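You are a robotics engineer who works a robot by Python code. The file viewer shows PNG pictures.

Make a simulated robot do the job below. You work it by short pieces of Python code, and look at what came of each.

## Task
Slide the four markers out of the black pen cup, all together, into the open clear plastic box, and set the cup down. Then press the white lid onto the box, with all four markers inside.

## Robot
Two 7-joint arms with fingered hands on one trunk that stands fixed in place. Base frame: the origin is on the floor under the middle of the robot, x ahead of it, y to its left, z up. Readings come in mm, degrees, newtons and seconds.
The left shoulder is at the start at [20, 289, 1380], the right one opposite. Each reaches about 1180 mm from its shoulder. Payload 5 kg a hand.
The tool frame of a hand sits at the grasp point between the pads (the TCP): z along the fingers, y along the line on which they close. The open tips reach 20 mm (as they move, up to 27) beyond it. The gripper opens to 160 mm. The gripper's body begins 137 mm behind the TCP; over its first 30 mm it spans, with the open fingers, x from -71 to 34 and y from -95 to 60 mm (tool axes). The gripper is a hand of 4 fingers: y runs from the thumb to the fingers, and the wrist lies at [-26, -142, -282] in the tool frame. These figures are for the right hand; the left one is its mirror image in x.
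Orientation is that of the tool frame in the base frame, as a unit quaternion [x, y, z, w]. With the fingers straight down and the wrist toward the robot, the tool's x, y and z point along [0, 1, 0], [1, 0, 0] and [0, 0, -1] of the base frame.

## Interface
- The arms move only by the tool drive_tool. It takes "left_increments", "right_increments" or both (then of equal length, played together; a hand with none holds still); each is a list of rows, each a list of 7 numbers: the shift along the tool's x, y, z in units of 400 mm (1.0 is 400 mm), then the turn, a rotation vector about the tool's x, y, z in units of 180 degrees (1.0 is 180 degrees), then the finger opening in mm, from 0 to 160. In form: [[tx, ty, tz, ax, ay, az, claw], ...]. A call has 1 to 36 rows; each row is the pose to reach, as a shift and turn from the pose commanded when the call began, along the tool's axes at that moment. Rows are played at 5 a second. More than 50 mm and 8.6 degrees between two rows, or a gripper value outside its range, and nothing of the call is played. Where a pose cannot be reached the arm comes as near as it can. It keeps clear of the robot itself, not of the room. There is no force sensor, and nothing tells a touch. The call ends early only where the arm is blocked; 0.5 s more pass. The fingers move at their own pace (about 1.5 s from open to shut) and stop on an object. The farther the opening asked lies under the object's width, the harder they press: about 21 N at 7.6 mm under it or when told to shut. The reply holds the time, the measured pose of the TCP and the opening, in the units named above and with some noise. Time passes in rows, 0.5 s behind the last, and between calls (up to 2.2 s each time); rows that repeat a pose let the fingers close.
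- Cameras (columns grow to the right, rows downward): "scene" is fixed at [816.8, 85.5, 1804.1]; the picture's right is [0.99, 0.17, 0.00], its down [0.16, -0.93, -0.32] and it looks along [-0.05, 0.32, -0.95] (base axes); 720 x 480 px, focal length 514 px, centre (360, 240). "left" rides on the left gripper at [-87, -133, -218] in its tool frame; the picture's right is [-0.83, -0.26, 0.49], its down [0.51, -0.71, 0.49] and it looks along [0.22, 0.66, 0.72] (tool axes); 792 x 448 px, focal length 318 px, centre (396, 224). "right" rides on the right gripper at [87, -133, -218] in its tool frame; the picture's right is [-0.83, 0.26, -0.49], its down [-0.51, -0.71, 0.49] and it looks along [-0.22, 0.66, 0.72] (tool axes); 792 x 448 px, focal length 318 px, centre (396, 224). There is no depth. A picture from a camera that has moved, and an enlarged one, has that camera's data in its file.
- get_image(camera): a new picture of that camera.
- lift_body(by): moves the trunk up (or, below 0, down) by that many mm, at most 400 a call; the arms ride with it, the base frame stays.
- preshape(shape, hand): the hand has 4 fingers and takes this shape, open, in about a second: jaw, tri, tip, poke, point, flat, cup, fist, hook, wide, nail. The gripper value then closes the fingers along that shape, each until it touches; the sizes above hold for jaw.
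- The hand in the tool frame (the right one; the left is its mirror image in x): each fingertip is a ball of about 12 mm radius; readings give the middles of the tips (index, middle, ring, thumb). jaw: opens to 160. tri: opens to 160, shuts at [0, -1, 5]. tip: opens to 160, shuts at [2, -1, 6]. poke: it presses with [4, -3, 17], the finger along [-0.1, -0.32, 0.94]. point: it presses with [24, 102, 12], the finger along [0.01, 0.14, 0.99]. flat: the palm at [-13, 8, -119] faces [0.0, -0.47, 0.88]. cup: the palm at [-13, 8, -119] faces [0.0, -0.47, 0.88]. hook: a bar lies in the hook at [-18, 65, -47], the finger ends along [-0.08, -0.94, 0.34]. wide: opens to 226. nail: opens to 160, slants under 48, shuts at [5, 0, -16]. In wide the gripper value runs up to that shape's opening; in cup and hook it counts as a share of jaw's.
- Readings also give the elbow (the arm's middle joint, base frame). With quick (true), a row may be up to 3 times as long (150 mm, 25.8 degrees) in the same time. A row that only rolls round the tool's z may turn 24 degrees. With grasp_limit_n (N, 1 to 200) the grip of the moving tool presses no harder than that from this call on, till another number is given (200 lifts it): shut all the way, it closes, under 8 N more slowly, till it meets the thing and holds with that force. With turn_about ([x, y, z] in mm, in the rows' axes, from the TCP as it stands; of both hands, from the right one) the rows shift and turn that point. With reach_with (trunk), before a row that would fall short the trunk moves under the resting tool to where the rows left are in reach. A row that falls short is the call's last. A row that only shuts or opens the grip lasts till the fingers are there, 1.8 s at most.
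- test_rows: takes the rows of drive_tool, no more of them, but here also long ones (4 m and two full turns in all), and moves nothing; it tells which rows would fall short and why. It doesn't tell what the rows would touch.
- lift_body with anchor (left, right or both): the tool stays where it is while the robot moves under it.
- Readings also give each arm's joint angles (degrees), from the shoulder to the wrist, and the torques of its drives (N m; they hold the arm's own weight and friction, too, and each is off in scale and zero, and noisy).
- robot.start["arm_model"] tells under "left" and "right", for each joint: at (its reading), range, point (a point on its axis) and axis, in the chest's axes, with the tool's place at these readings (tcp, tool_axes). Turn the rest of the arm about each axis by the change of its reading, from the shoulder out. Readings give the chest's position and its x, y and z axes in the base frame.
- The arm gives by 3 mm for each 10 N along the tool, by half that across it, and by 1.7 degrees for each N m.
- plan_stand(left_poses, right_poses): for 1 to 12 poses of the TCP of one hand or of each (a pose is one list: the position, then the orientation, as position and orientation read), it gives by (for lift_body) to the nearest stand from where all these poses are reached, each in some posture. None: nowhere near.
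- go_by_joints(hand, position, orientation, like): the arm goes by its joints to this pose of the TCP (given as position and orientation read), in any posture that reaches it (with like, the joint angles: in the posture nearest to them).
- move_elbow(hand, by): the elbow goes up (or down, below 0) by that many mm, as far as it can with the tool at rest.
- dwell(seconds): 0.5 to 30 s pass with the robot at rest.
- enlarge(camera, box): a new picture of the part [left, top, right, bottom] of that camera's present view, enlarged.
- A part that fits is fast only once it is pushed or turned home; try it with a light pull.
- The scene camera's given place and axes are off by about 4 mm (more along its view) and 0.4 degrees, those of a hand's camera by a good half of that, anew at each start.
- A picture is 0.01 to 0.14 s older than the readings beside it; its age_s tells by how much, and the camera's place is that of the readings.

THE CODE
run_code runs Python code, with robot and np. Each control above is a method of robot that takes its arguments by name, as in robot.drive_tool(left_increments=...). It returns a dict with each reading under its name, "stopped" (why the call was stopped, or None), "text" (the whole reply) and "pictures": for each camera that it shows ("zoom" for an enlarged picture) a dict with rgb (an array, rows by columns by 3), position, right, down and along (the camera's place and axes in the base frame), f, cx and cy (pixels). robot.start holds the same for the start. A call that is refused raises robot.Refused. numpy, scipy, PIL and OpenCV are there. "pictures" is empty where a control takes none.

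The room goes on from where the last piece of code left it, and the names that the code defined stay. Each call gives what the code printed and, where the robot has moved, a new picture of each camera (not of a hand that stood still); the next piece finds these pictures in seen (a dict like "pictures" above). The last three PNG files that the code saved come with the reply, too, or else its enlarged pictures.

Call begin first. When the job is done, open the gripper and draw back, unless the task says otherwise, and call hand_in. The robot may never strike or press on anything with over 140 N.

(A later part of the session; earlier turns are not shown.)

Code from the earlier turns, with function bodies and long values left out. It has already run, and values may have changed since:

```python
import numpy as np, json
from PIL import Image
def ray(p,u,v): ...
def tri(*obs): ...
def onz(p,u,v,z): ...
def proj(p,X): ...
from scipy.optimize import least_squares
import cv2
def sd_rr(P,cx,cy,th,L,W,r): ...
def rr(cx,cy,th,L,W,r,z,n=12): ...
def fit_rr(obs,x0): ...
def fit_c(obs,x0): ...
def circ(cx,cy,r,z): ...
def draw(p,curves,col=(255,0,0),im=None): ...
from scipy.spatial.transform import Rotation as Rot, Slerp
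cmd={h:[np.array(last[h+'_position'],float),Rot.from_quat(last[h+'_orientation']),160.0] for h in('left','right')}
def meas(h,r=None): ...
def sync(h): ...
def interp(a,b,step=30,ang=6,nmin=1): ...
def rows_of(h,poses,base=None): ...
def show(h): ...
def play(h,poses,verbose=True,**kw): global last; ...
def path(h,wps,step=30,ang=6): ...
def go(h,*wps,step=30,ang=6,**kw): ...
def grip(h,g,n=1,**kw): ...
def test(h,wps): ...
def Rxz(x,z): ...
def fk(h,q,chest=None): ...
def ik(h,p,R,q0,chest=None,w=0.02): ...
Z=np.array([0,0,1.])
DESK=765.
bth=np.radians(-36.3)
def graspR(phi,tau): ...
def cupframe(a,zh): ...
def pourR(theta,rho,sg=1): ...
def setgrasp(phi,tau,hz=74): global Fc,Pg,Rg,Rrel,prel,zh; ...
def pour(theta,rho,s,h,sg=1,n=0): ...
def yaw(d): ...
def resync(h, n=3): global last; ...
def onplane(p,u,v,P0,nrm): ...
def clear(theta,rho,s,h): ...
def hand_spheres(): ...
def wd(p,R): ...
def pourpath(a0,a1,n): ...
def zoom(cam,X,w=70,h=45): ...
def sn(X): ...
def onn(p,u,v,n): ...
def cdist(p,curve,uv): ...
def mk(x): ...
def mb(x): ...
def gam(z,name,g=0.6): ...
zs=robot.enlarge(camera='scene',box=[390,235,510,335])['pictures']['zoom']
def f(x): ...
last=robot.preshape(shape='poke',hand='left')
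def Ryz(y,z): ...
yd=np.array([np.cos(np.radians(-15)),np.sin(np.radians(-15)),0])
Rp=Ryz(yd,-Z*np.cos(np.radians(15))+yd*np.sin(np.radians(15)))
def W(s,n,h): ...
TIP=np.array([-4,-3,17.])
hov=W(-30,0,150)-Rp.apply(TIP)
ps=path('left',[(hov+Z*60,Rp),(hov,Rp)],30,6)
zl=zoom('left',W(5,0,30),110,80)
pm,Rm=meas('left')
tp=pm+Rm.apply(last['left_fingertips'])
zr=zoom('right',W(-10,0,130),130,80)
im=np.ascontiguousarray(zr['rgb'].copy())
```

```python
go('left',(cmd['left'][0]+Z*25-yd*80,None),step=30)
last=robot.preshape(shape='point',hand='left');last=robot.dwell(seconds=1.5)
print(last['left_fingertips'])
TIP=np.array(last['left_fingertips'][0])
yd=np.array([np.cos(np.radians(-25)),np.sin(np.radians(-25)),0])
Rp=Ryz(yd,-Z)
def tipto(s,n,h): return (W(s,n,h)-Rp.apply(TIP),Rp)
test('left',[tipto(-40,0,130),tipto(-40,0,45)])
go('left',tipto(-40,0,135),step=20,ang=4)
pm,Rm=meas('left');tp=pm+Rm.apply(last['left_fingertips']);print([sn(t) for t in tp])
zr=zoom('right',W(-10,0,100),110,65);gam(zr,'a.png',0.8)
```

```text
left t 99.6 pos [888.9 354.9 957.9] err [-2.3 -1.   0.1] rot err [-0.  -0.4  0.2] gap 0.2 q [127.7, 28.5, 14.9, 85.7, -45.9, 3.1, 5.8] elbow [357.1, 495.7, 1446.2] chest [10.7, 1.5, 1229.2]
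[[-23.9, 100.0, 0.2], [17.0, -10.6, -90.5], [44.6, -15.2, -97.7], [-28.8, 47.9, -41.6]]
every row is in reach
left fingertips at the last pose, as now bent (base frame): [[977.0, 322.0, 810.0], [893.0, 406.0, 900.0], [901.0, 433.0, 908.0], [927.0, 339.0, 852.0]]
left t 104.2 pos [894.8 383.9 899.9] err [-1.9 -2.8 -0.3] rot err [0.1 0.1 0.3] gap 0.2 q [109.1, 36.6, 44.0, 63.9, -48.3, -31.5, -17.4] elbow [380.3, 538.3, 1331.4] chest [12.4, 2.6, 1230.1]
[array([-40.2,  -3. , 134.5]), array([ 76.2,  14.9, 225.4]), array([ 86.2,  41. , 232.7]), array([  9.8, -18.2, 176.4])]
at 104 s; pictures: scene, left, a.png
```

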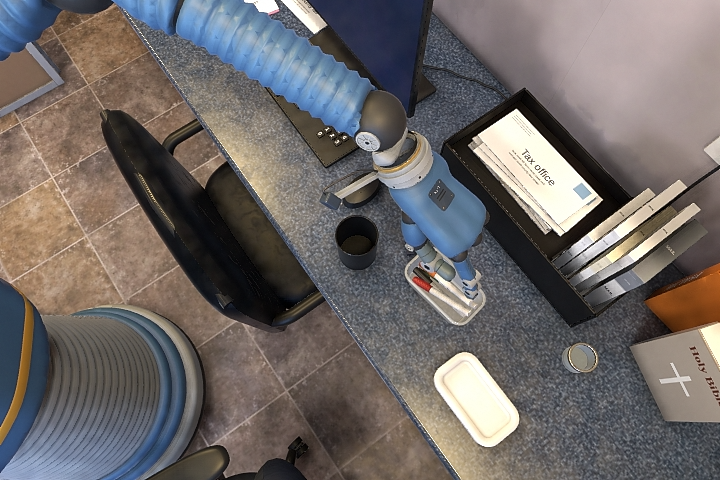

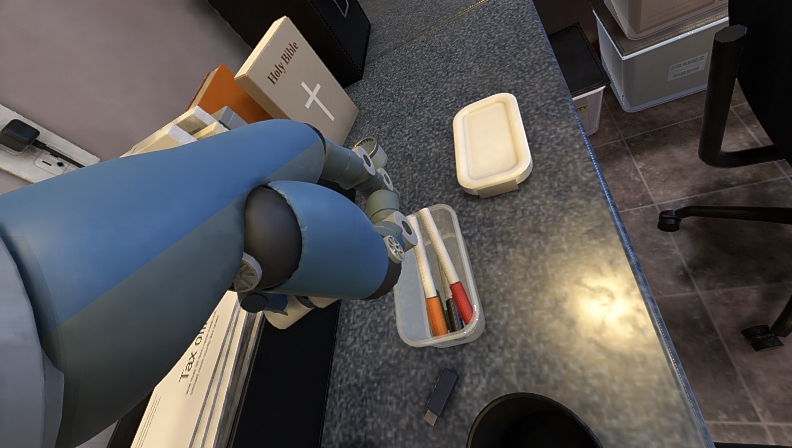

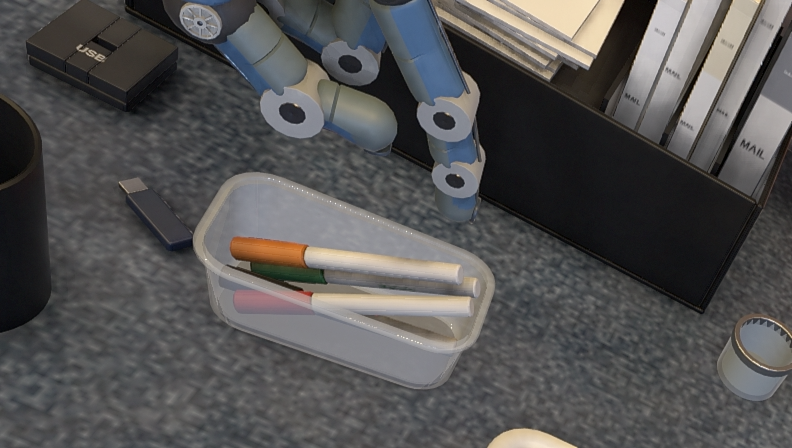

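```python
resync('left',2)
def look(X=None):
    global zr,zs,zl
    X=W(7,0,40) if X is None else X
    zr=zoom('right',X,66,40);gam(zr,'a.png',0.8)
    zl=zoom('left',X,120,90);gam(zl,'b.png',0.8)
    zs=robot.enlarge(camera='scene',box=[390,235,510,335])['pictures']['zoom'];gam(zs,'c.png',0.9)
def tipnow():
    pm,Rm=meas('left');return sn(pm+Rm.apply(last['left_fingertips'][0]))
go('left',tipto(-35,6,95),step=12)
print(tipnow())
go('left',tipto(-35,6,70),step=4)
print(tipnow());look()
```

```text
left t 106.5 pos [895.  394.  859.7] err [-1.2 -0.5 -0.5] rot err [-0.1 -0.1 -0.2] gap 0.2 q [104.9, 37.0, 45.3, 61.9, -46.9, -29.7, -21.3] elbow [388.2, 538.6, 1301.5] chest [12.4, 2.7, 1230.1]
[-34.3   4.5  94.7]
left t 108.4 pos [899.6 395.  843.9] err [3.4 0.5 8.7] rot err [-1.7 -2.3 -0.2] gap 0.2 q [102.1, 38.2, 47.4, 61.7, -45.6, -26.6, -24.1] elbow [381.6, 545.0, 1281.9] chest [10.0, 2.2, 1229.5]
[-39.6   9.   85.5]
at 110 s; pictures: scene, left, a.png, b.png, c.png
```

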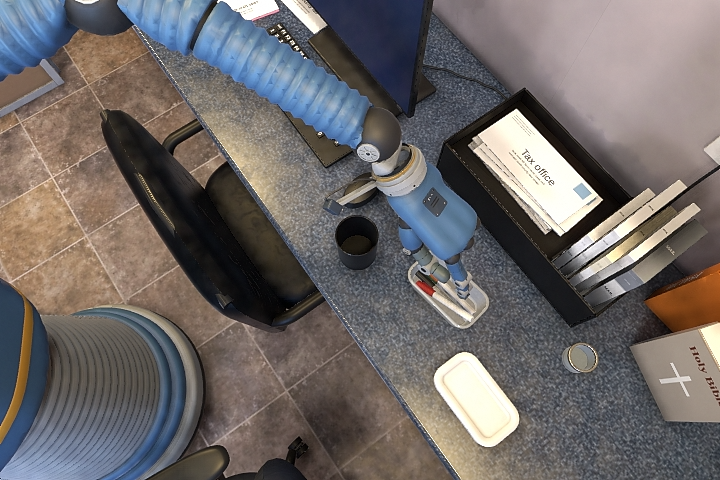

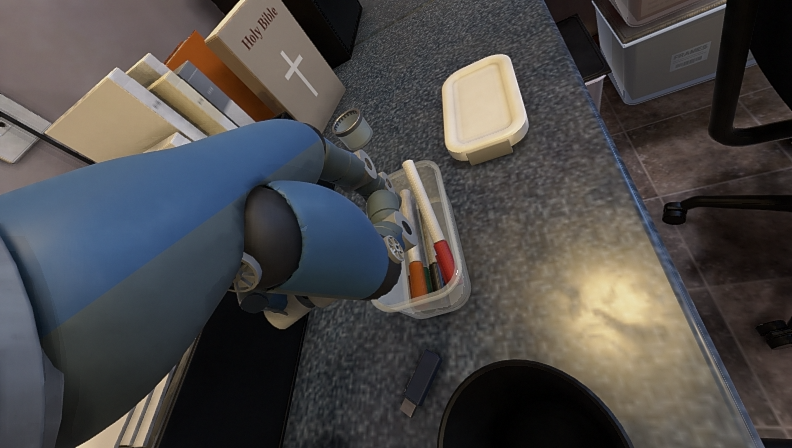

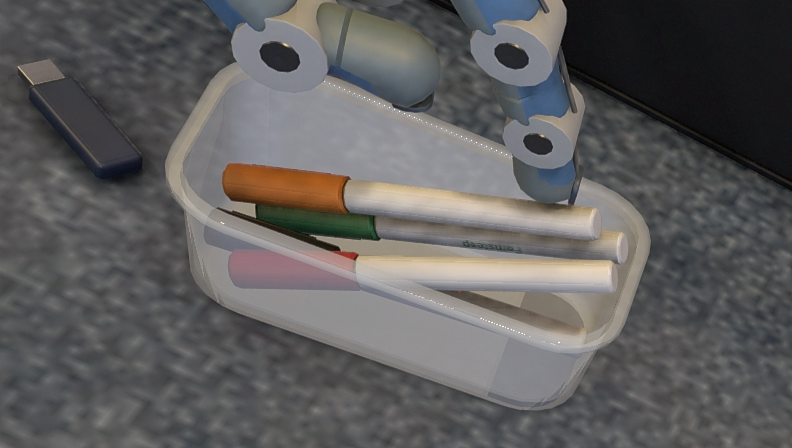

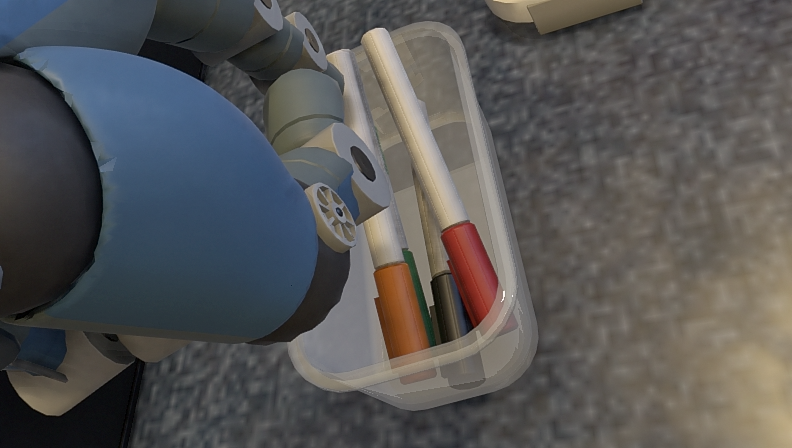

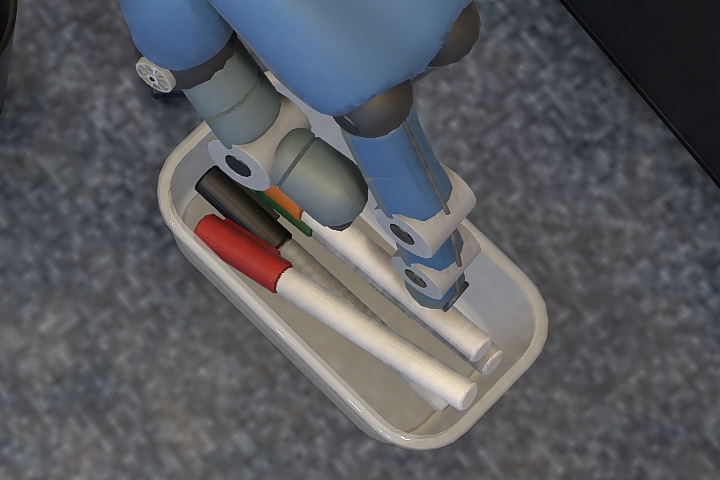

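```python
go('left',tipto(-38,7,100),step=6)
go('left',tipto(-10,45,150),step=20)
print(tipnow());look(W(0,0,35))
```

```text
left t 111.2 pos [898.9 393.8 864.5] err [-0.3  0.2 -0.7] rot err [ 0.1 -0.1 -0.2] gap 0.2 q [105.1, 36.5, 45.1, 61.0, -45.9, -30.2, -22.0] elbow [385.5, 535.8, 1303.7] chest [11.5, 2.4, 1229.8]
left t 112.6 pos [899.  443.3 915.7] err [-0.2  2.5  0.5] rot err [-0.2 -0.1 -0.3] gap 0.2 q [107.6, 39.5, 47.0, 58.0, -43.8, -36.7, -27.1] elbow [373.7, 554.8, 1317.9] chest [11.4, 2.9, 1229.8]
[ -8.6  47.5 150.7]
at 113 s; pictures: scene, left, a.png, b.png, c.png
```

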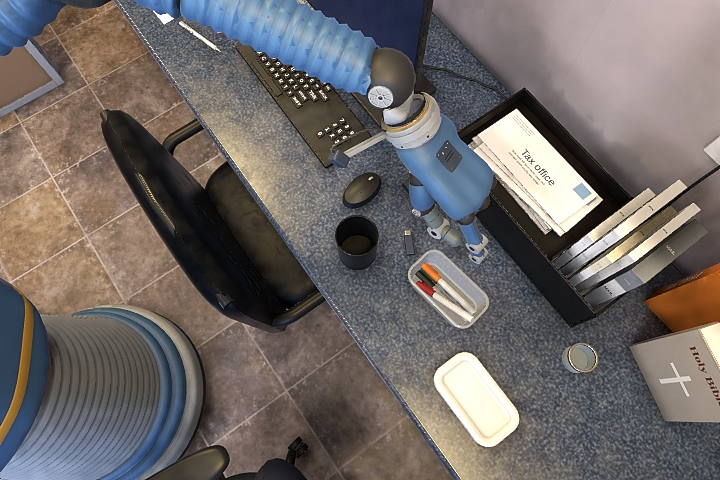

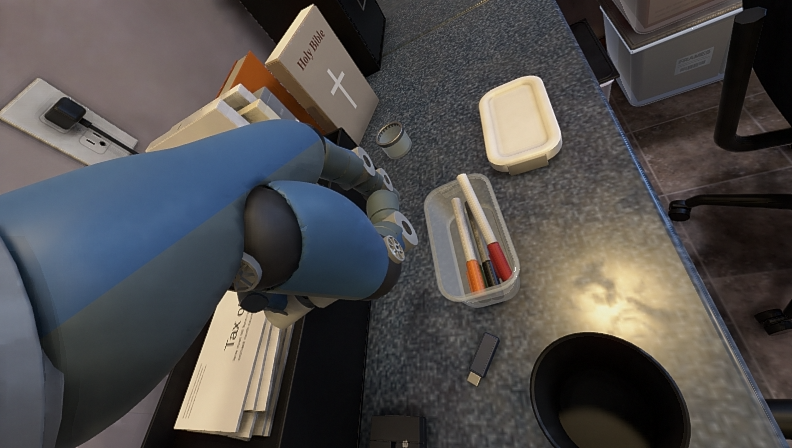

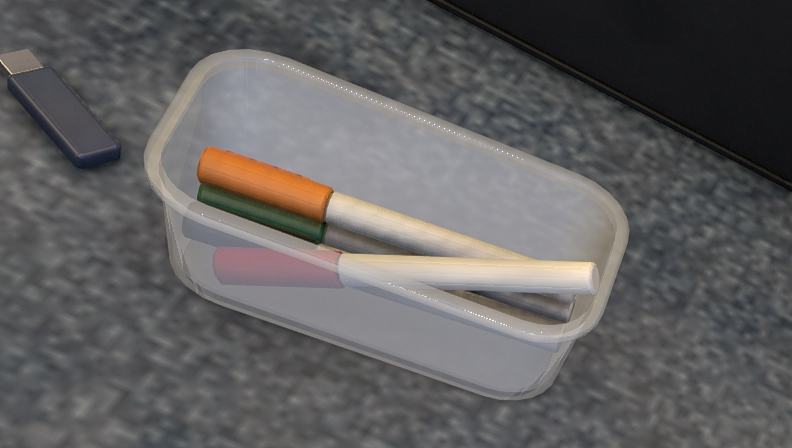

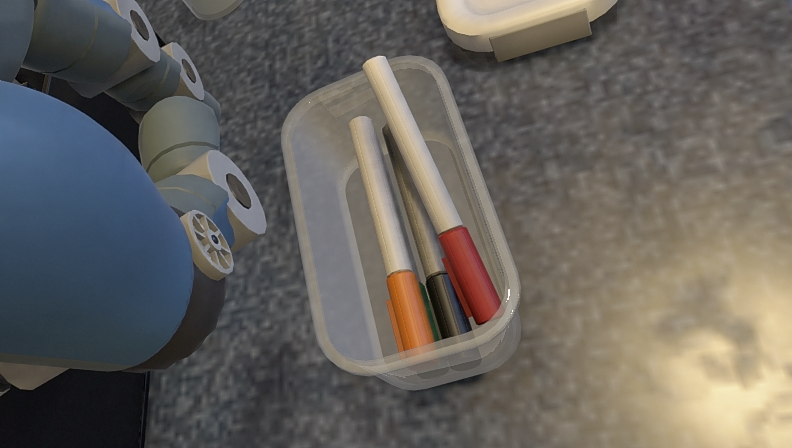

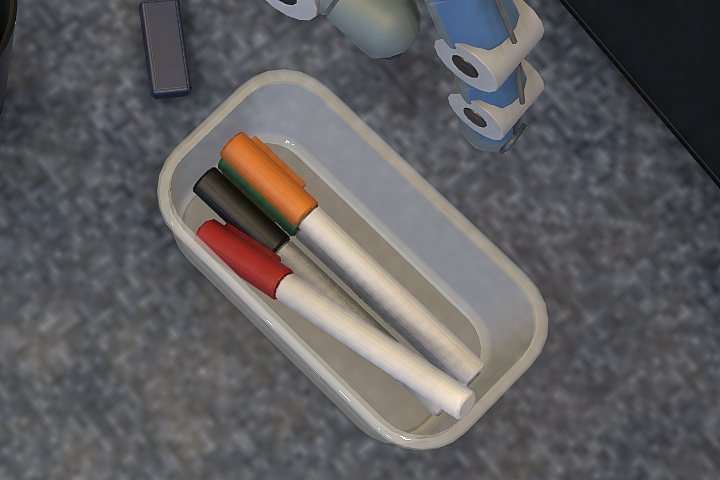

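```python
for nm,a,b in (('red tail',(464,404),(592,278)),('red front',(204,231),(217,265)),('black front',(202,181),(188,222)),('orange front',(231,146),(203,165))):
    X,e=tri((zs,*a),(zr,*b));print(nm,sn(X),e)
print('red tail (left)',sn(tri((zs,464,404),(zl,374,61))[0]))
bo=[(zs,[(158,196),(163,172),(205,122),(255,77),(282,69),(310,77),(400,158),(470,226),(536,289),(548,320),(541,352),(495,402),(452,442),(425,449),(398,443),(165,222)]),
(zr,[(144,162),(152,132),(200,62),(240,49),(280,54),(420,118),(570,180),(618,208),(629,235),(612,295),(588,335),(560,342),(520,333),(320,260),(175,202),(152,186)]),
(zl,[(282,135),(295,103),(340,78),(410,56),(438,66),(470,145),(520,285),(518,320),(490,345),(380,375),(340,368),(318,340),(298,230)])]
bx2,e=fit_rr(bo,[945,346,bth,162,90,25,822]);print(bx2.round(2),np.degrees(bx2[2]),e,sn(np.array([*bx2[:2],bx2[6]])))
pm,Rm=meas('left');t=pm+Rm.apply(last['left_fingertips'][0]);print('tip in scene',proj(zs,t))
```

```text
red tail [-73.7 -12.7  60.8] [1.6, 1.6]
red front [ 53.8 -21.    2.2] [2.5, 2.5]
black front [69.5 -5.5  2.3] [2.1, 2.1]
orange front [69.9  9.9 19.4] [2.4, 2.4]
red tail (left) [-74.9 -16.5  70.2]
[945.7 344.8  -0.7 162.8  90.   23.5 820.8] -37.132054260399386 2.014992351437027 [-1.6 -1.  55.8]
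tip in scene [[487.4 123.1]]
at 113 s; pictures: none, as the robot has not moved
```

```python
test('left',[tipto(-98,-15,110),tipto(-98,-15,72)])
go('left',tipto(-98,-15,110),step=20)
resync('left',2)
go('left',tipto(-98,-15,73),step=8)
print(tipnow())
look(W(-20,0,50))
```

```text
every row is in reach
left fingertips at the last pose, as now bent (base frame): [[1015.0, 278.0, 837.0], [931.0, 362.0, 927.0], [940.0, 389.0, 935.0], [965.0, 295.0, 879.0]]
left t 114.3 pos [933.8 340.9 875.8] err [-0.8  0.6  0.6] rot err [ 0.2 -0.  -0.2] gap 0.2 q [103.7, 29.2, 45.4, 53.9, -43.2, -32.5, -20.6] elbow [418.7, 483.7, 1298.4] chest [12.1, 2.8, 1225.3]
left t 116.8 pos [935.6 340.5 839.1] err [1.  0.2 0.9] rot err [-0.3 -0.2  0.3] gap 0.2 q [100.6, 28.6, 45.5, 52.6, -42.4, -30.0, -21.6] elbow [420.7, 482.9, 1275.8] chest [12.0, 2.9, 1225.4]
[-99.  -12.6  74.3]
at 117 s; pictures: scene, left, a.png, b.png, c.png
```

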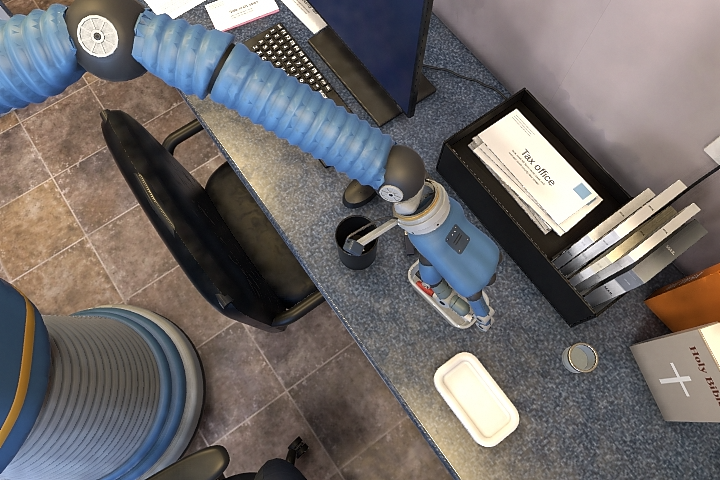

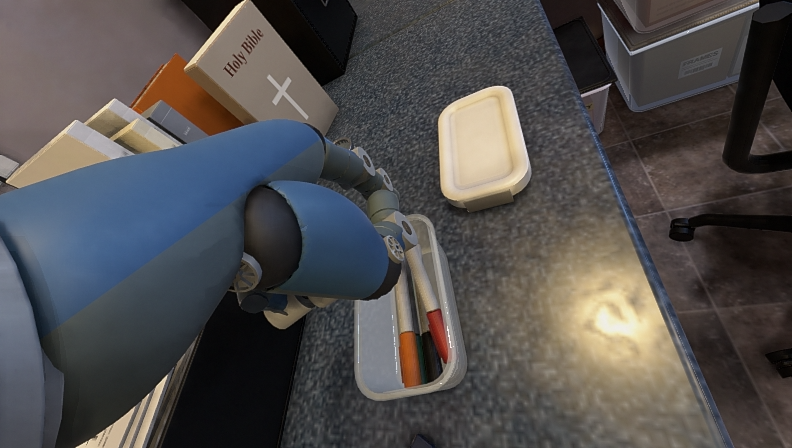

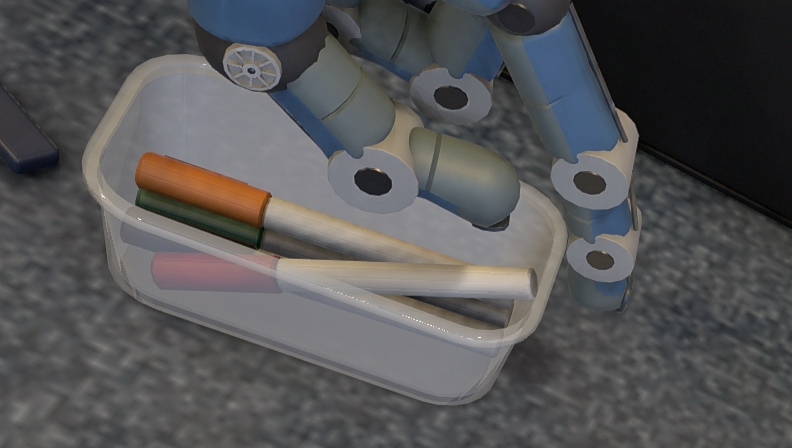

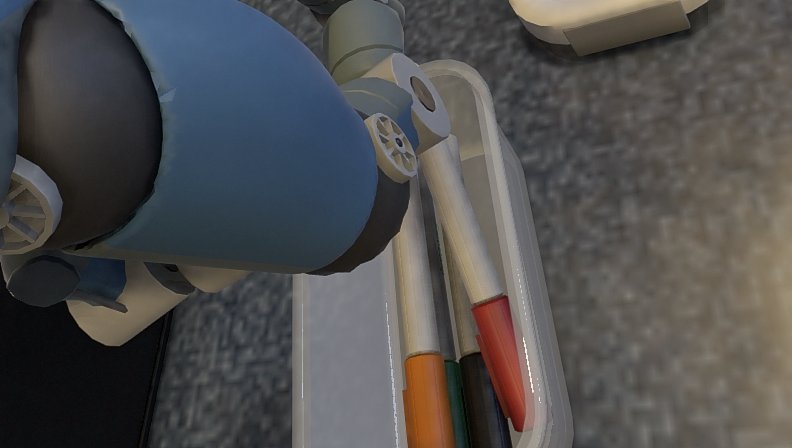

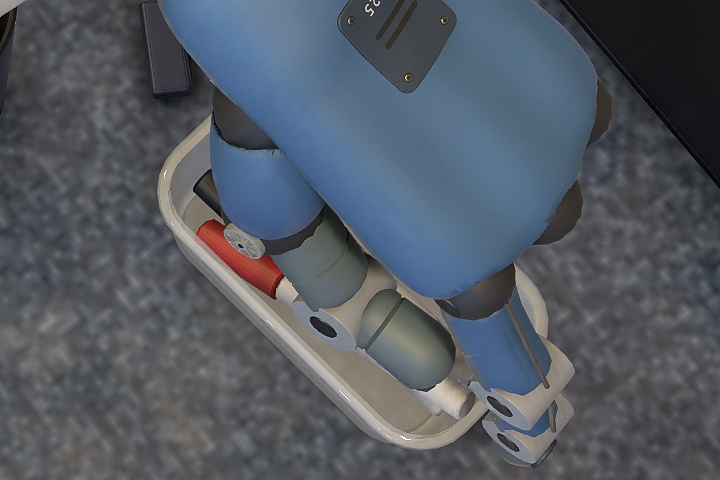

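```python
X,e=tri((zs,519,438),(zr,598,283));print('ball',sn(X),e)
X,e=tri((zs,464,404),(zr,531,283));print('tail',sn(X),e)
go('left',tipto(-88,-16,71),step=4)
go('left',tipto(-79,-16,71),step=2)
print(tipnow())
look(W(-20,0,50))
```

```text
ball [-97.2 -10.4  72.3] [1.8, 1.8]
tail [-73.7 -12.7  61.2] [1.6, 1.6]
left t 118.0 pos [926.8 345.5 836.3] err [0.9 0.1 0.1] rot err [ 0.  -0.3  0.3] gap 0.2 q [100.9, 30.3, 46.4, 55.0, -45.4, -29.4, -19.8] elbow [414.6, 491.9, 1278.0] chest [11.9, 3.0, 1225.4]
left t 119.6 pos [918.4 350.9 836.2] err [-0.3  0.1  0. ] rot err [-0.  -0.4  0.3] gap 0.2 q [101.8, 31.4, 45.4, 57.2, -45.8, -28.4, -19.3] elbow [411.2, 500.3, 1285.0] chest [11.8, 3.1, 1225.4]
[-78.5 -15.6  72.5]
at 120 s; pictures: scene, left, a.png, b.png, c.png
```

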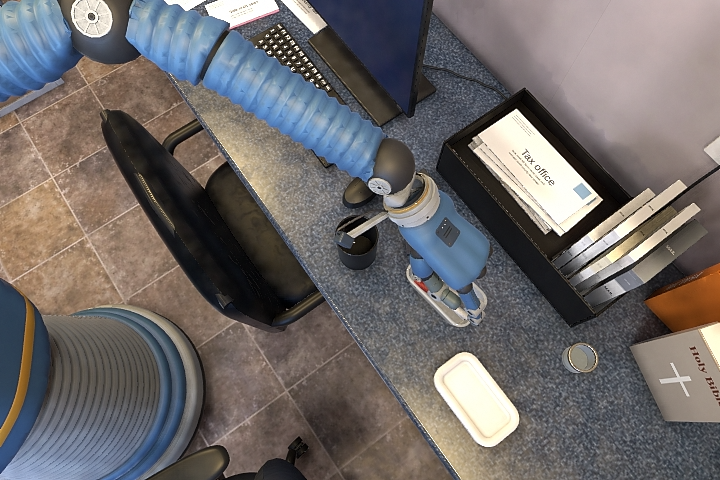

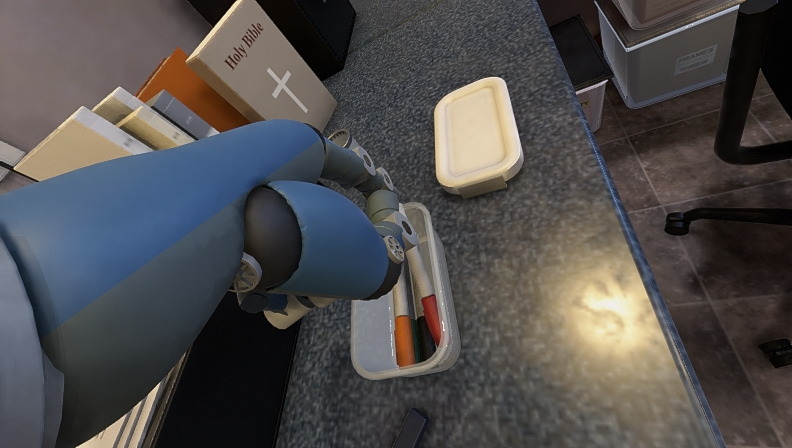

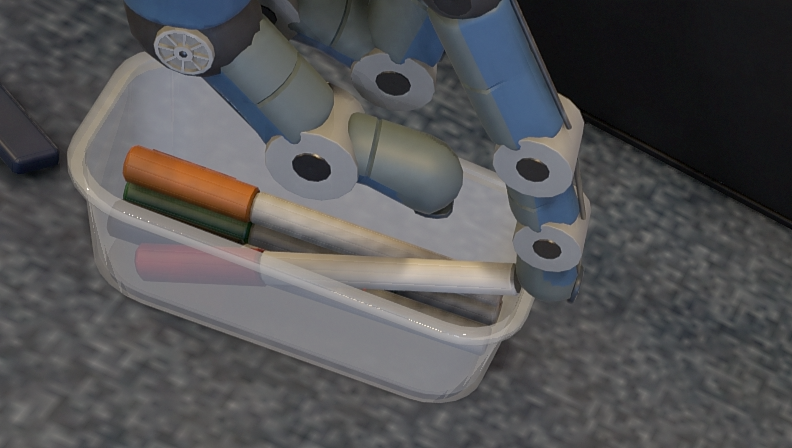

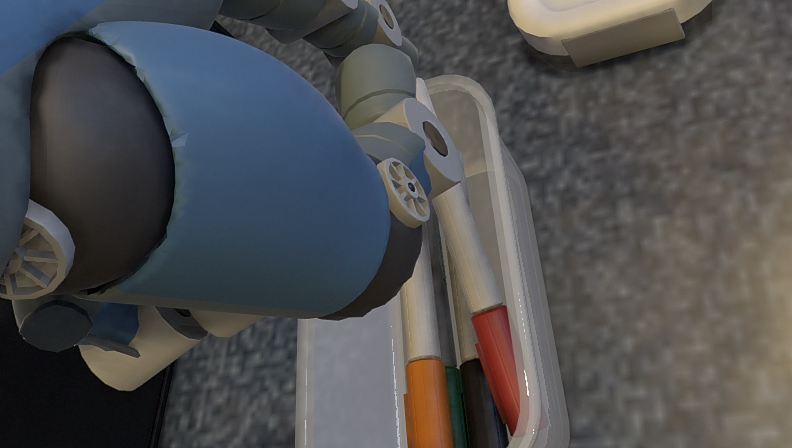

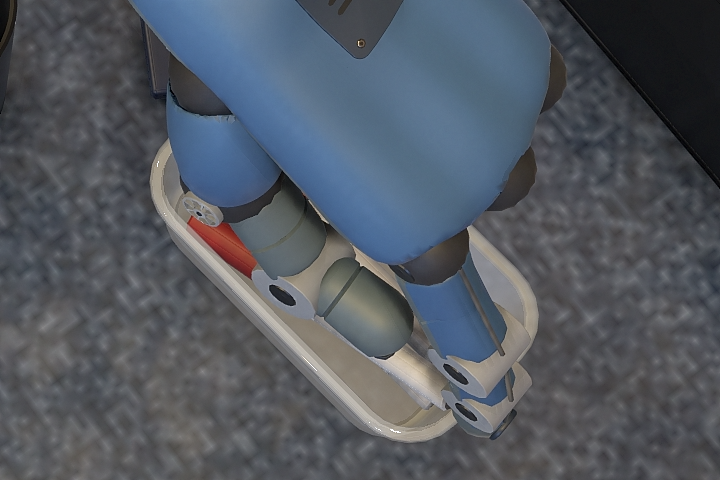

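```python
go('left',tipto(-90,-16,72),tipto(-88,-38,74),tipto(-63,-38,71),step=7)
print(tipnow())
go('left',tipto(-63,-14,70.5),step=3)
print(tipnow())
go('left',tipto(-63,-22,74),tipto(-55,-22,100),tipto(-10,45,150),step=12)
look(W(0,0,35))
```

```text
left t 122.1 pos [893.2 341.5 836.6] err [ 0.5 -1.   0.4] rot err [-0.1 -0.3  0.3] gap 0.2 q [106.3, 32.7, 40.2, 65.6, -47.5, -23.8, -14.3] elbow [402.2, 511.7, 1311.1] chest [11.6, 2.2, 1224.8]
[-64.7 -38.6  72.1]
left t 124.2 pos [908.4 363.3 835.2] err [ 1.4  1.5 -0.5] rot err [-0.  -0.2  0.3] gap 153.8 q [103.1, 33.0, 44.0, 59.7, -45.4, -27.5, -19.7] elbow [402.8, 510.9, 1289.0] chest [12.0, 2.2, 1224.7]
[-63.4 -11.5  70.4]
left t 127.1 pos [900.1 440.6 916.1] err [ 0.9 -0.2  0.9] rot err [-0.1 -0.3  0.3] gap 153.8 q [107.8, 39.5, 47.2, 58.2, -44.8, -36.7, -25.8] elbow [370.5, 555.2, 1318.7] chest [11.9, 3.8, 1227.1]
at 127 s; pictures: scene, left, a.png, b.png, c.png
```

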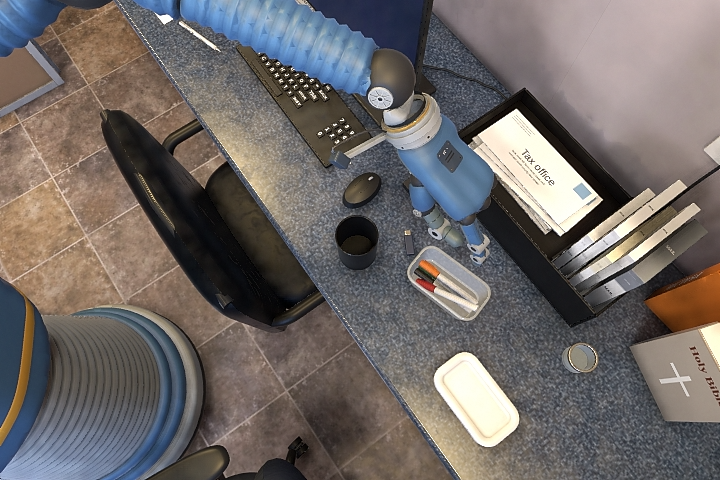

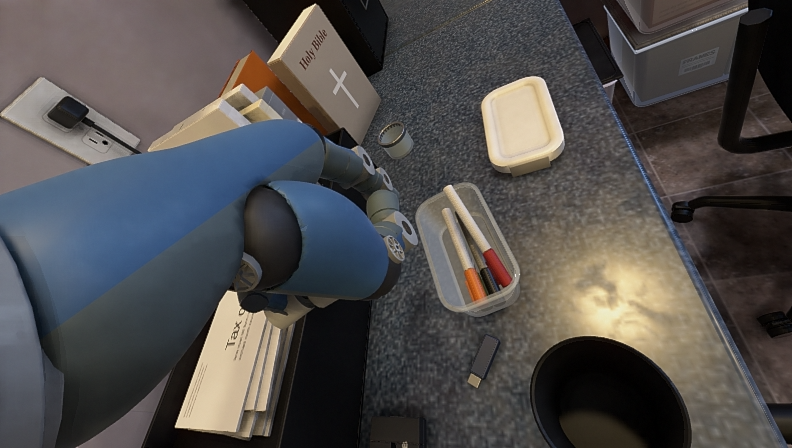

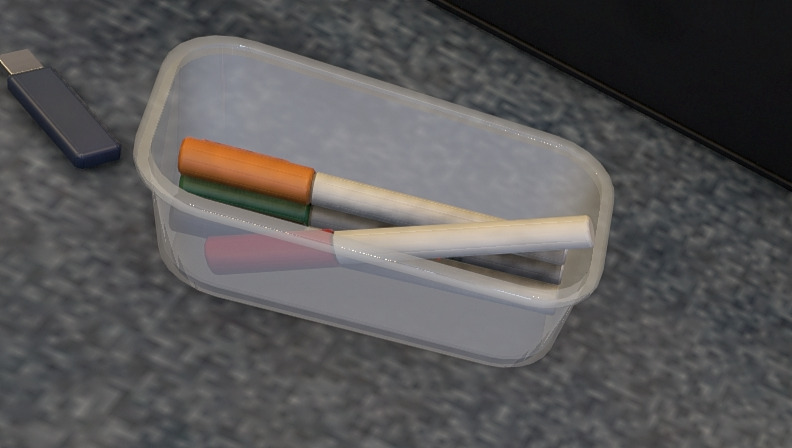

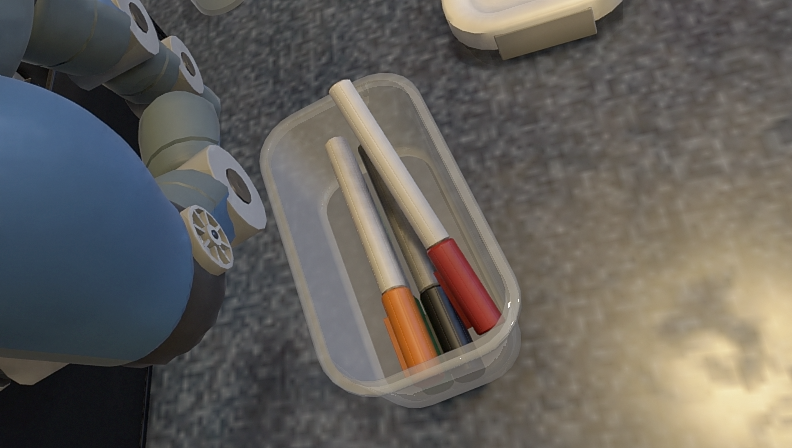

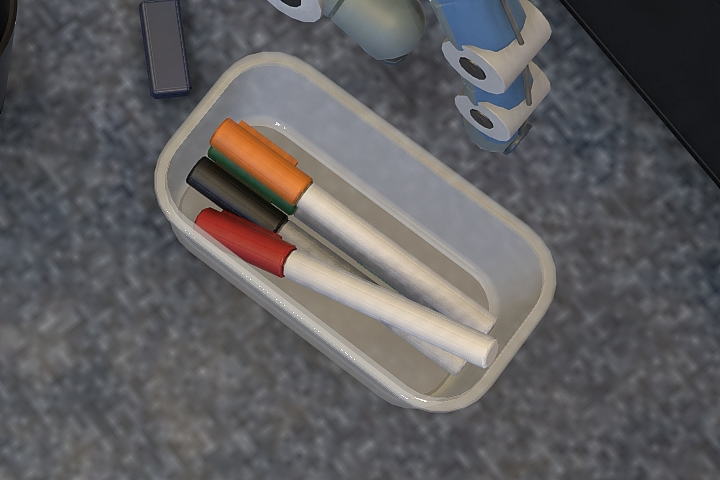

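```python
bs=[(zs,[(154,180),(160,155),(200,105),(238,62),(275,52),(305,60),(400,127),(480,185),(538,233),(555,270),(549,300),(510,355),(478,398),(445,412),(410,405),(165,213)])]
bl=[(zl,[(260,158),(272,128),(325,95),(385,73),(415,85),(455,160),(520,295),(518,330),(490,355),(380,397),(345,393),(322,365),(288,250)])]
br=[(zr,[(134,155),(140,125),(168,55),(205,36),(245,39),(400,86),(560,137),(603,165),(614,200),(606,255),(592,296),(555,306),(500,295),(320,247),(170,200),(142,180)])]
def fitbox(obs,x0,z=822.,L=162.5,Wd=90.,r=24.5):
    f=lambda x:np.concatenate([sd_rr(np.array([onz(p,u,v,z) for u,v in uv]),x[0],x[1],x[2],L,Wd,r) for p,uv in obs])
    r_=least_squares(f,x0,loss='soft_l1');return np.array([r_.x[0],r_.x[1],np.degrees(r_.x[2]),np.std(r_.fun)])
for o in (bs,bl,br): print(fitbox(o,[945,350,-0.5]))
b=fitbox(bs,[945,350,-0.5]);BOX=np.array([b[0],b[1],DESK]);bth=np.radians(b[2]);U=np.array([np.cos(bth),np.sin(bth),0]);N=np.cross(Z,U)
print('tail',sn(tri((zs,490,353),(zl,339,85))[0]),sn(tri((zs,490,353),(zr,590,232))[0]),sn(onz(zs,490,353,765+65)))
print('front',sn(tri((zs,201,221),(zl,490,324))[0]),sn(tri((zs,201,221),(zr,208,255))[0]),sn(onz(zs,201,221,765+11)))
print('cap rear',sn(tri((zs,289,262),(zl,441,246))[0]),sn(tri((zs,289,262),(zr,335,247))[0]))
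print('black',sn(onz(zs,195,170,777)),sn(onz(zs,458,368,775)),'orange',sn(onz(zs,220,132,794)),sn(onz(zs,490,326,790)))
go('left',(cmd['left'][0]+Z*40-N*30,None),step=25)
last=robot.preshape(shape='tip',hand='left');last=robot.dwell(seconds=1.5);cmd['left'][2]=160
print(last['left_fingertips'])
grip('left',28,n=3);print(last['left_fingertips'])
```

```text
[947.7 357.9 -29.5   0.9]
[944.7 354.2 -29.4   0.8]
[942.5 355.8 -29.8   0.5]
tail [-71.9 -14.3  70.5] [-71.4  -9.3  61. ] [-72.7 -10.6  65. ]
front [ 53.2 -28.6  18.1] [ 56.3 -23.5   3.9] [ 53.2 -25.3  11. ]
cap rear [ 13.4 -23.5  30.2] [ 15.  -19.5  23.3]
black [68.8 -9.1 12. ] [-68.8  -7.9  10. ] orange [69.1  6.1 29. ] [-68.3  10.7  25. ]
left t 128.1 pos [884.9 416.5 955. ] err [ 0.5  1.8 -0.2] rot err [ 0.  -0.3  0.3] gap 153.8 q [114.5, 39.5, 43.1, 65.0, -46.8, -35.9, -19.6] elbow [360.3, 556.0, 1356.1] chest [12.4, 3.9, 1227.1]
[[-1.3, 89.2, 5.4], [15.7, -6.0, -74.5], [45.2, -10.8, -87.1], [-0.8, -94.0, 3.0]]
left t 133.4 pos [885.1 415.4 956.4] err [0.7 0.7 1.2] rot err [ 0.  -0.3  0.3] gap 26.3 q [114.4, 39.4, 43.2, 64.8, -46.6, -36.0, -19.8] elbow [359.5, 554.7, 1356.2] chest [11.8, 3.6, 1227.2]
[[-1.8, 26.2, 6.9], [15.7, -6.0, -74.5], [45.2, -10.8, -87.1], [-0.4, -28.0, 4.4]]
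at 133 s; pictures: scene, left
```

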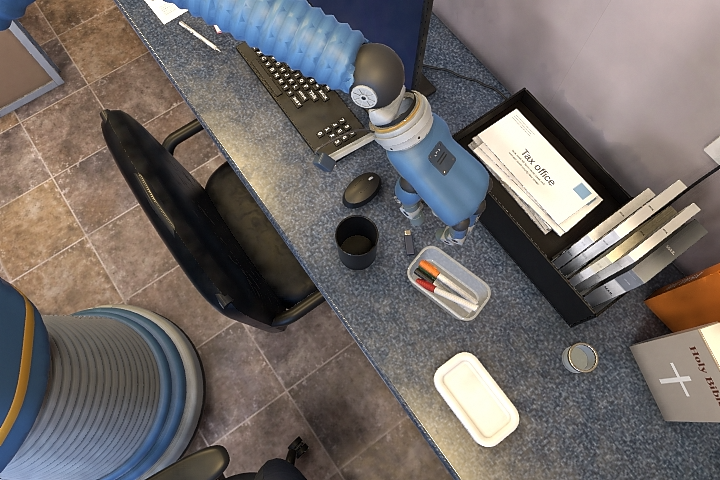

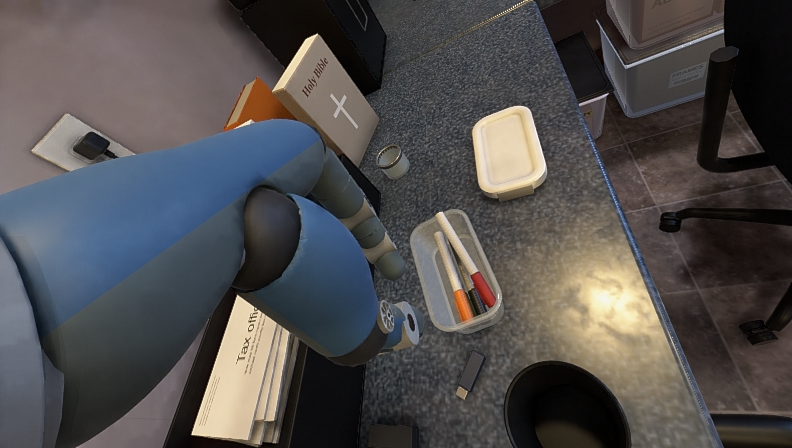

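```python
PC=np.array([-1,-0.8,5.6])
def pinch(s,n,h,beta=28,psi=6.4,gam_=0):
    b,p_,g_=np.radians([beta,psi,gam_]);Um=U*np.cos(p_)+N*np.sin(p_);Nm=np.cross(Z,Um)
    R=Rot.from_rotvec(-Um*g_)*Ryz(Nm,Um*np.sin(b)-Z*np.cos(b))
    return (W(s,n,h)-R.apply(PC),R)
print(pinch(-64,-14,69,gam_=5)[1].apply([0,1,0]).round(2)*10)
w=[pinch(-64,-14,150,gam_=5),pinch(-64,-14,100,gam_=5)]
ps=path('left',w,25,6)
q=np.array(last['left_joint angles'])
for p,R,g in ps[::4]+ps[-1:]:
    q,e=ik('left',p,R,q);pts=fk('left',q)[2];print(p,q,round(e,1),pts[3],pts[5])
for a in (pinch(-64,-14,69),pinch(-64,-8,69,14,0)): print(wd(*a))
r=robot.test_rows(left_increments=rows_of('left',ps));print(r['text'])
if 'every row is in reach' in r['text']:
    play('left',ps);look(W(-20,0,60))
```

```text
[ 3.9  9.2 -0.9]
[890.8 408.9 953.1] [113.5  37.9  41.6  63.6 -46.  -33.5 -14.2] 0.0 [ 370.2  543.9 1350.7] [ 763.4  490.5 1231.7]
[916.6 385.8 944.7] [119.7  27.9  21.9  68.6 -40.6 -17.8  15.4] 0.0 [ 388.   484.8 1398.9] [ 755.   447.9 1210.3]
[942.3 362.8 936.2] [121.4  11.4   2.4  70.6 -25.3  -8.1  41. ] 0.0 [ 416.   374.3 1426.5] [ 756.7  392.8 1191.5]
[968.  339.8 927.8] [118.   -3.6 -11.8  68.  -10.6  -9.9  65.2] 0.0 [ 433.8  266.4 1407.3] [ 772.2  330.2 1177. ]
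[993.8 316.7 919.4] [111.6 -13.5 -22.8  59.   -1.8 -22.1  90.5] 0.0 [ 442.2  195.8 1358.7] [ 803.   266.1 1167.5]
[993.8 316.7 869.4] [106.9 -13.9 -24.5  57.3  -1.6 -19.9  92.5] 0.0 [ 451.1  194.1 1324.1] [ 803.   266.1 1117.5]
(array([ 795.1,  246.6, 1075.3]), 790)
(array([ 846.6,  243.7, 1106.5]), 836)
every row is in reach
left fingertips at the last pose, as now bent (base frame): [[1009.0, 339.0, 863.0], [949.0, 335.0, 928.0], [918.0, 343.0, 926.0], [986.0, 290.0, 868.0]]
left t 137.8 pos [992.7 315.5 871. ] err [-1.1 -1.2  1.6] rot err [ 0.1 -0.1  0.1] gap 26.3 q [109.4, -13.1, -20.6, 60.5, -11.8, -18.4, 100.1] elbow [445.1, 200.2, 1343.7] chest [12.2, -0.7, 1230.3]
at 138 s; pictures: scene, left, a.png, b.png, c.png
```

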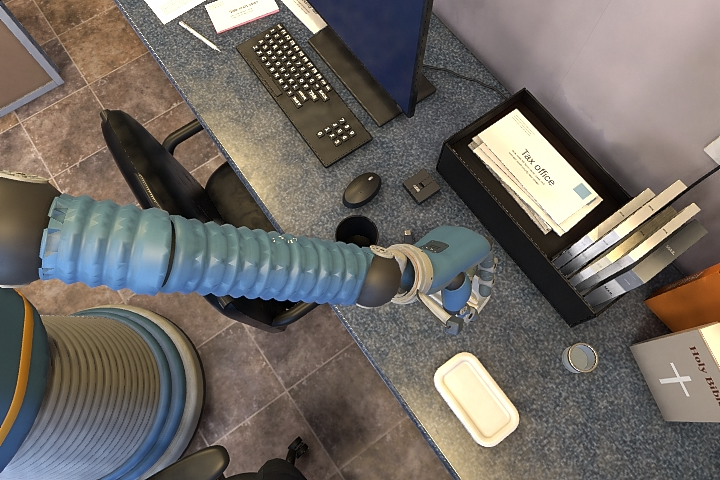

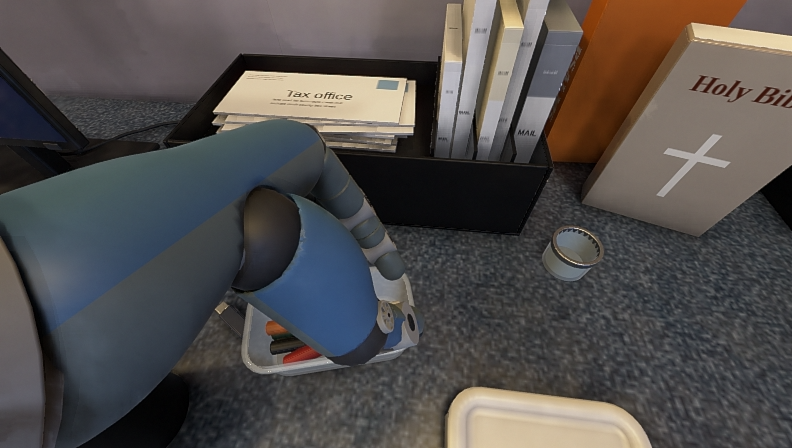

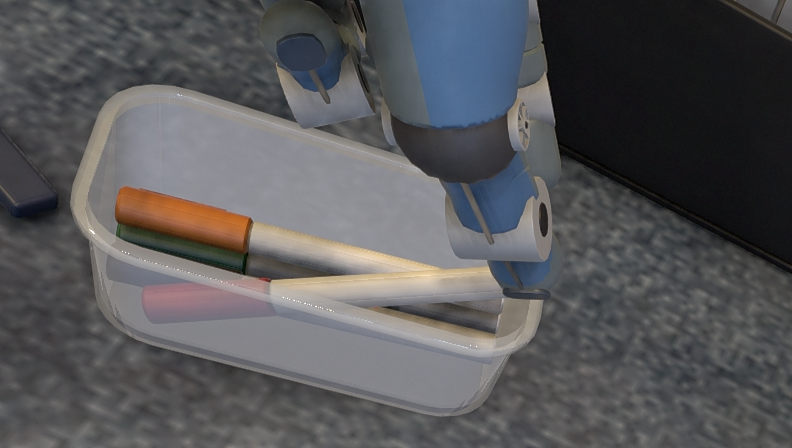

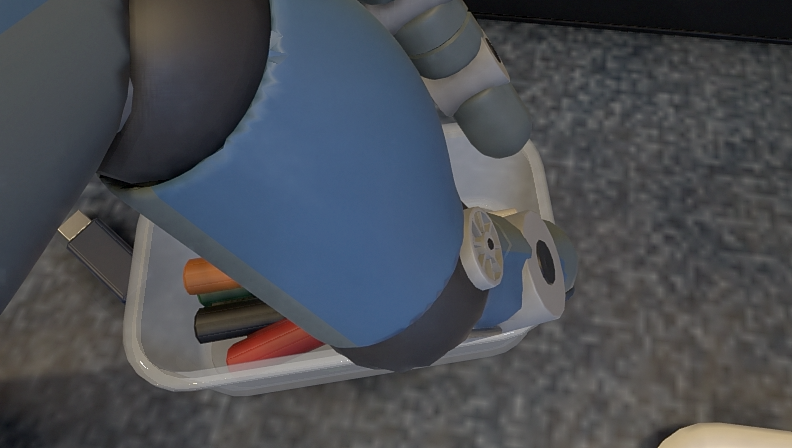

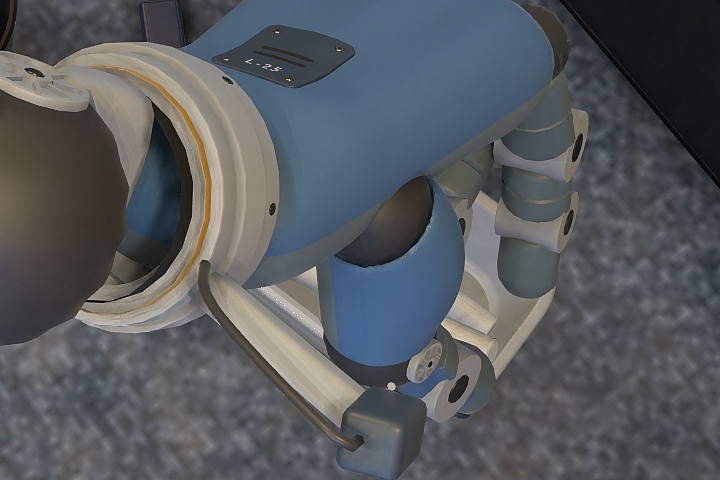

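```python
resync('left',2)
pm,Rm=meas('left');tp=pm+Rm.apply(last['left_fingertips'])
print('FK',sn(tp[0]),sn(tp[3]));print('scene',sn(onz(zs,527,268,tp[0][2])),sn(onz(zs,468,387,tp[3][2])))
print('right thumb',sn(tri((zs,468,387),(zr,520,262))[0]))
go('left',pinch(-63,-13,85,gam_=5),pinch(-63,-13,72,gam_=5),step=5)
pm,Rm=meas('left');tp=pm+Rm.apply(last['left_fingertips']);print('FK',sn(tp[0]),sn(tp[3]))
look(W(-20,0,60))
```

```text
FK [-62.2  11.4  98.3] [-65.7 -41.1 103.2]
scene [-62.9  16.1  98.3] [-71.6 -38.1 103.2]
right thumb [-66.8 -36.6  98.7]
left t 140.9 pos [994.2 319.  841.1] err [ 0.8  0.9 -0.3] rot err [ 0.  -0.1  0.2] gap 26.3 q [106.1, -12.9, -21.9, 58.5, -11.5, -17.5, 100.9] elbow [448.8, 200.0, 1323.3] chest [12.2, -0.6, 1230.3]
FK [-61.5  15.   68.6] [-65.  -37.5  73.6]
at 141 s; pictures: scene, left, a.png, b.png, c.png
```

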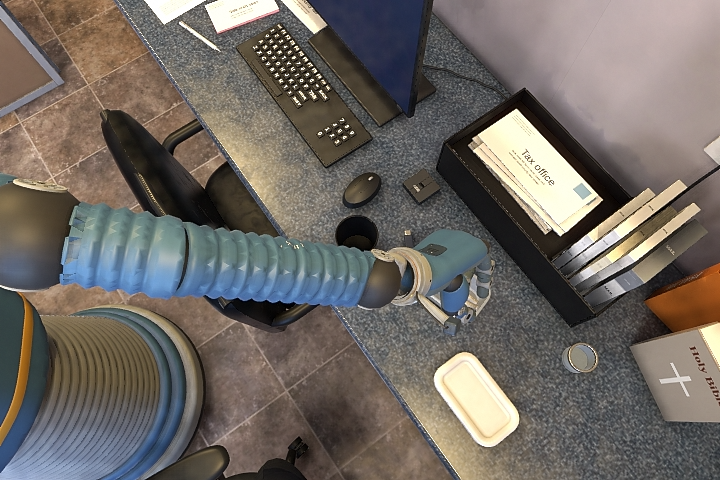

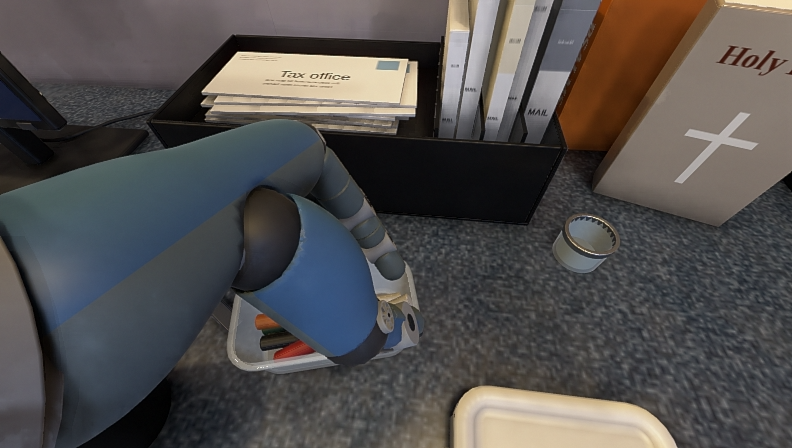

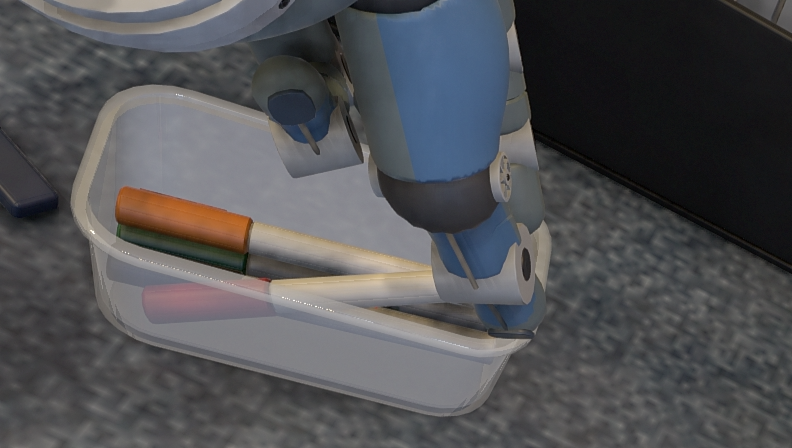

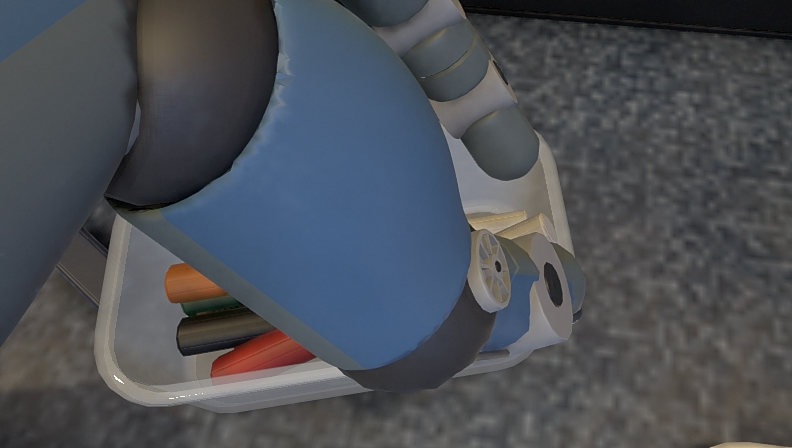

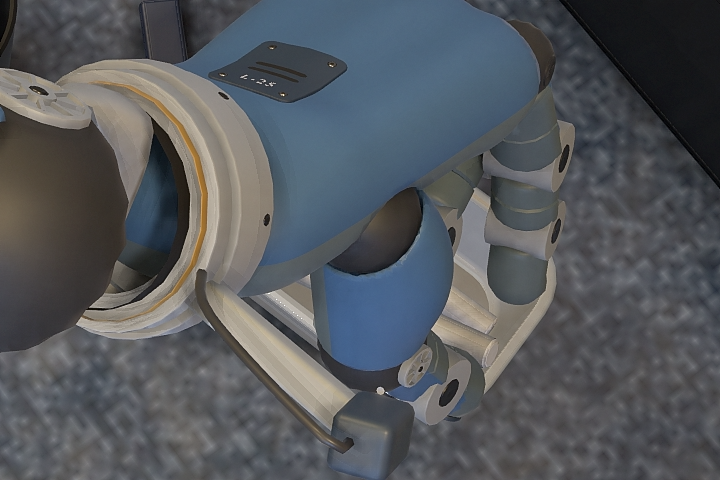

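```python
go('left',pinch(-62,-16,71,gam_=7),step=3)
grip('left',22,n=2,verbose=False)
go('left',pinch(-62,-16,67.5,gam_=7),step=2)
pm,Rm=meas('left');tp=pm+Rm.apply(last['left_fingertips']);print('FK',sn(tp[0]),sn(tp[3]))
grip('left',0,n=4,grasp_limit_n=4)
pm,Rm=meas('left');tp=pm+Rm.apply(last['left_fingertips']);print('FK',sn(tp[0]),sn(tp[3]))
look(W(-20,0,60))
```

```text
left t 141.8 pos [992.1 318.5 841.3] err [1.  2.4 1. ] rot err [-0.2 -0.1  0.2] gap 26.3 q [106.8, -11.1, -19.4, 58.4, -11.1, -18.0, 99.1] elbow [451.8, 211.9, 1325.6] chest [12.2, -0.5, 1230.3]
left t 143.8 pos [992.8 317.  837.3] err [1.7 0.9 0.5] rot err [-0.3 -0.2  0.2] gap 22.2 q [106.3, -11.0, -19.4, 58.0, -11.0, -18.0, 99.1] elbow [452.5, 216.7, 1323.8] chest [12.2, -0.5, 1230.2]
FK [-62.8   9.3  65.1] [-63.7 -37.9  72. ]
left t 145.2 pos [992.7 317.  837.3] err [1.6 0.9 0.5] rot err [-0.3 -0.1  0.3] gap 8.8 q [106.3, -11.1, -19.4, 58.0, -11.0, -18.1, 99.2] elbow [450.8, 214.6, 1324.4] chest [12.2, -0.5, 1230.2]
FK [-64.3   2.   66.2] [-64.  -34.9  70.6]
at 145 s; pictures: scene, left, a.png, b.png, c.png
```

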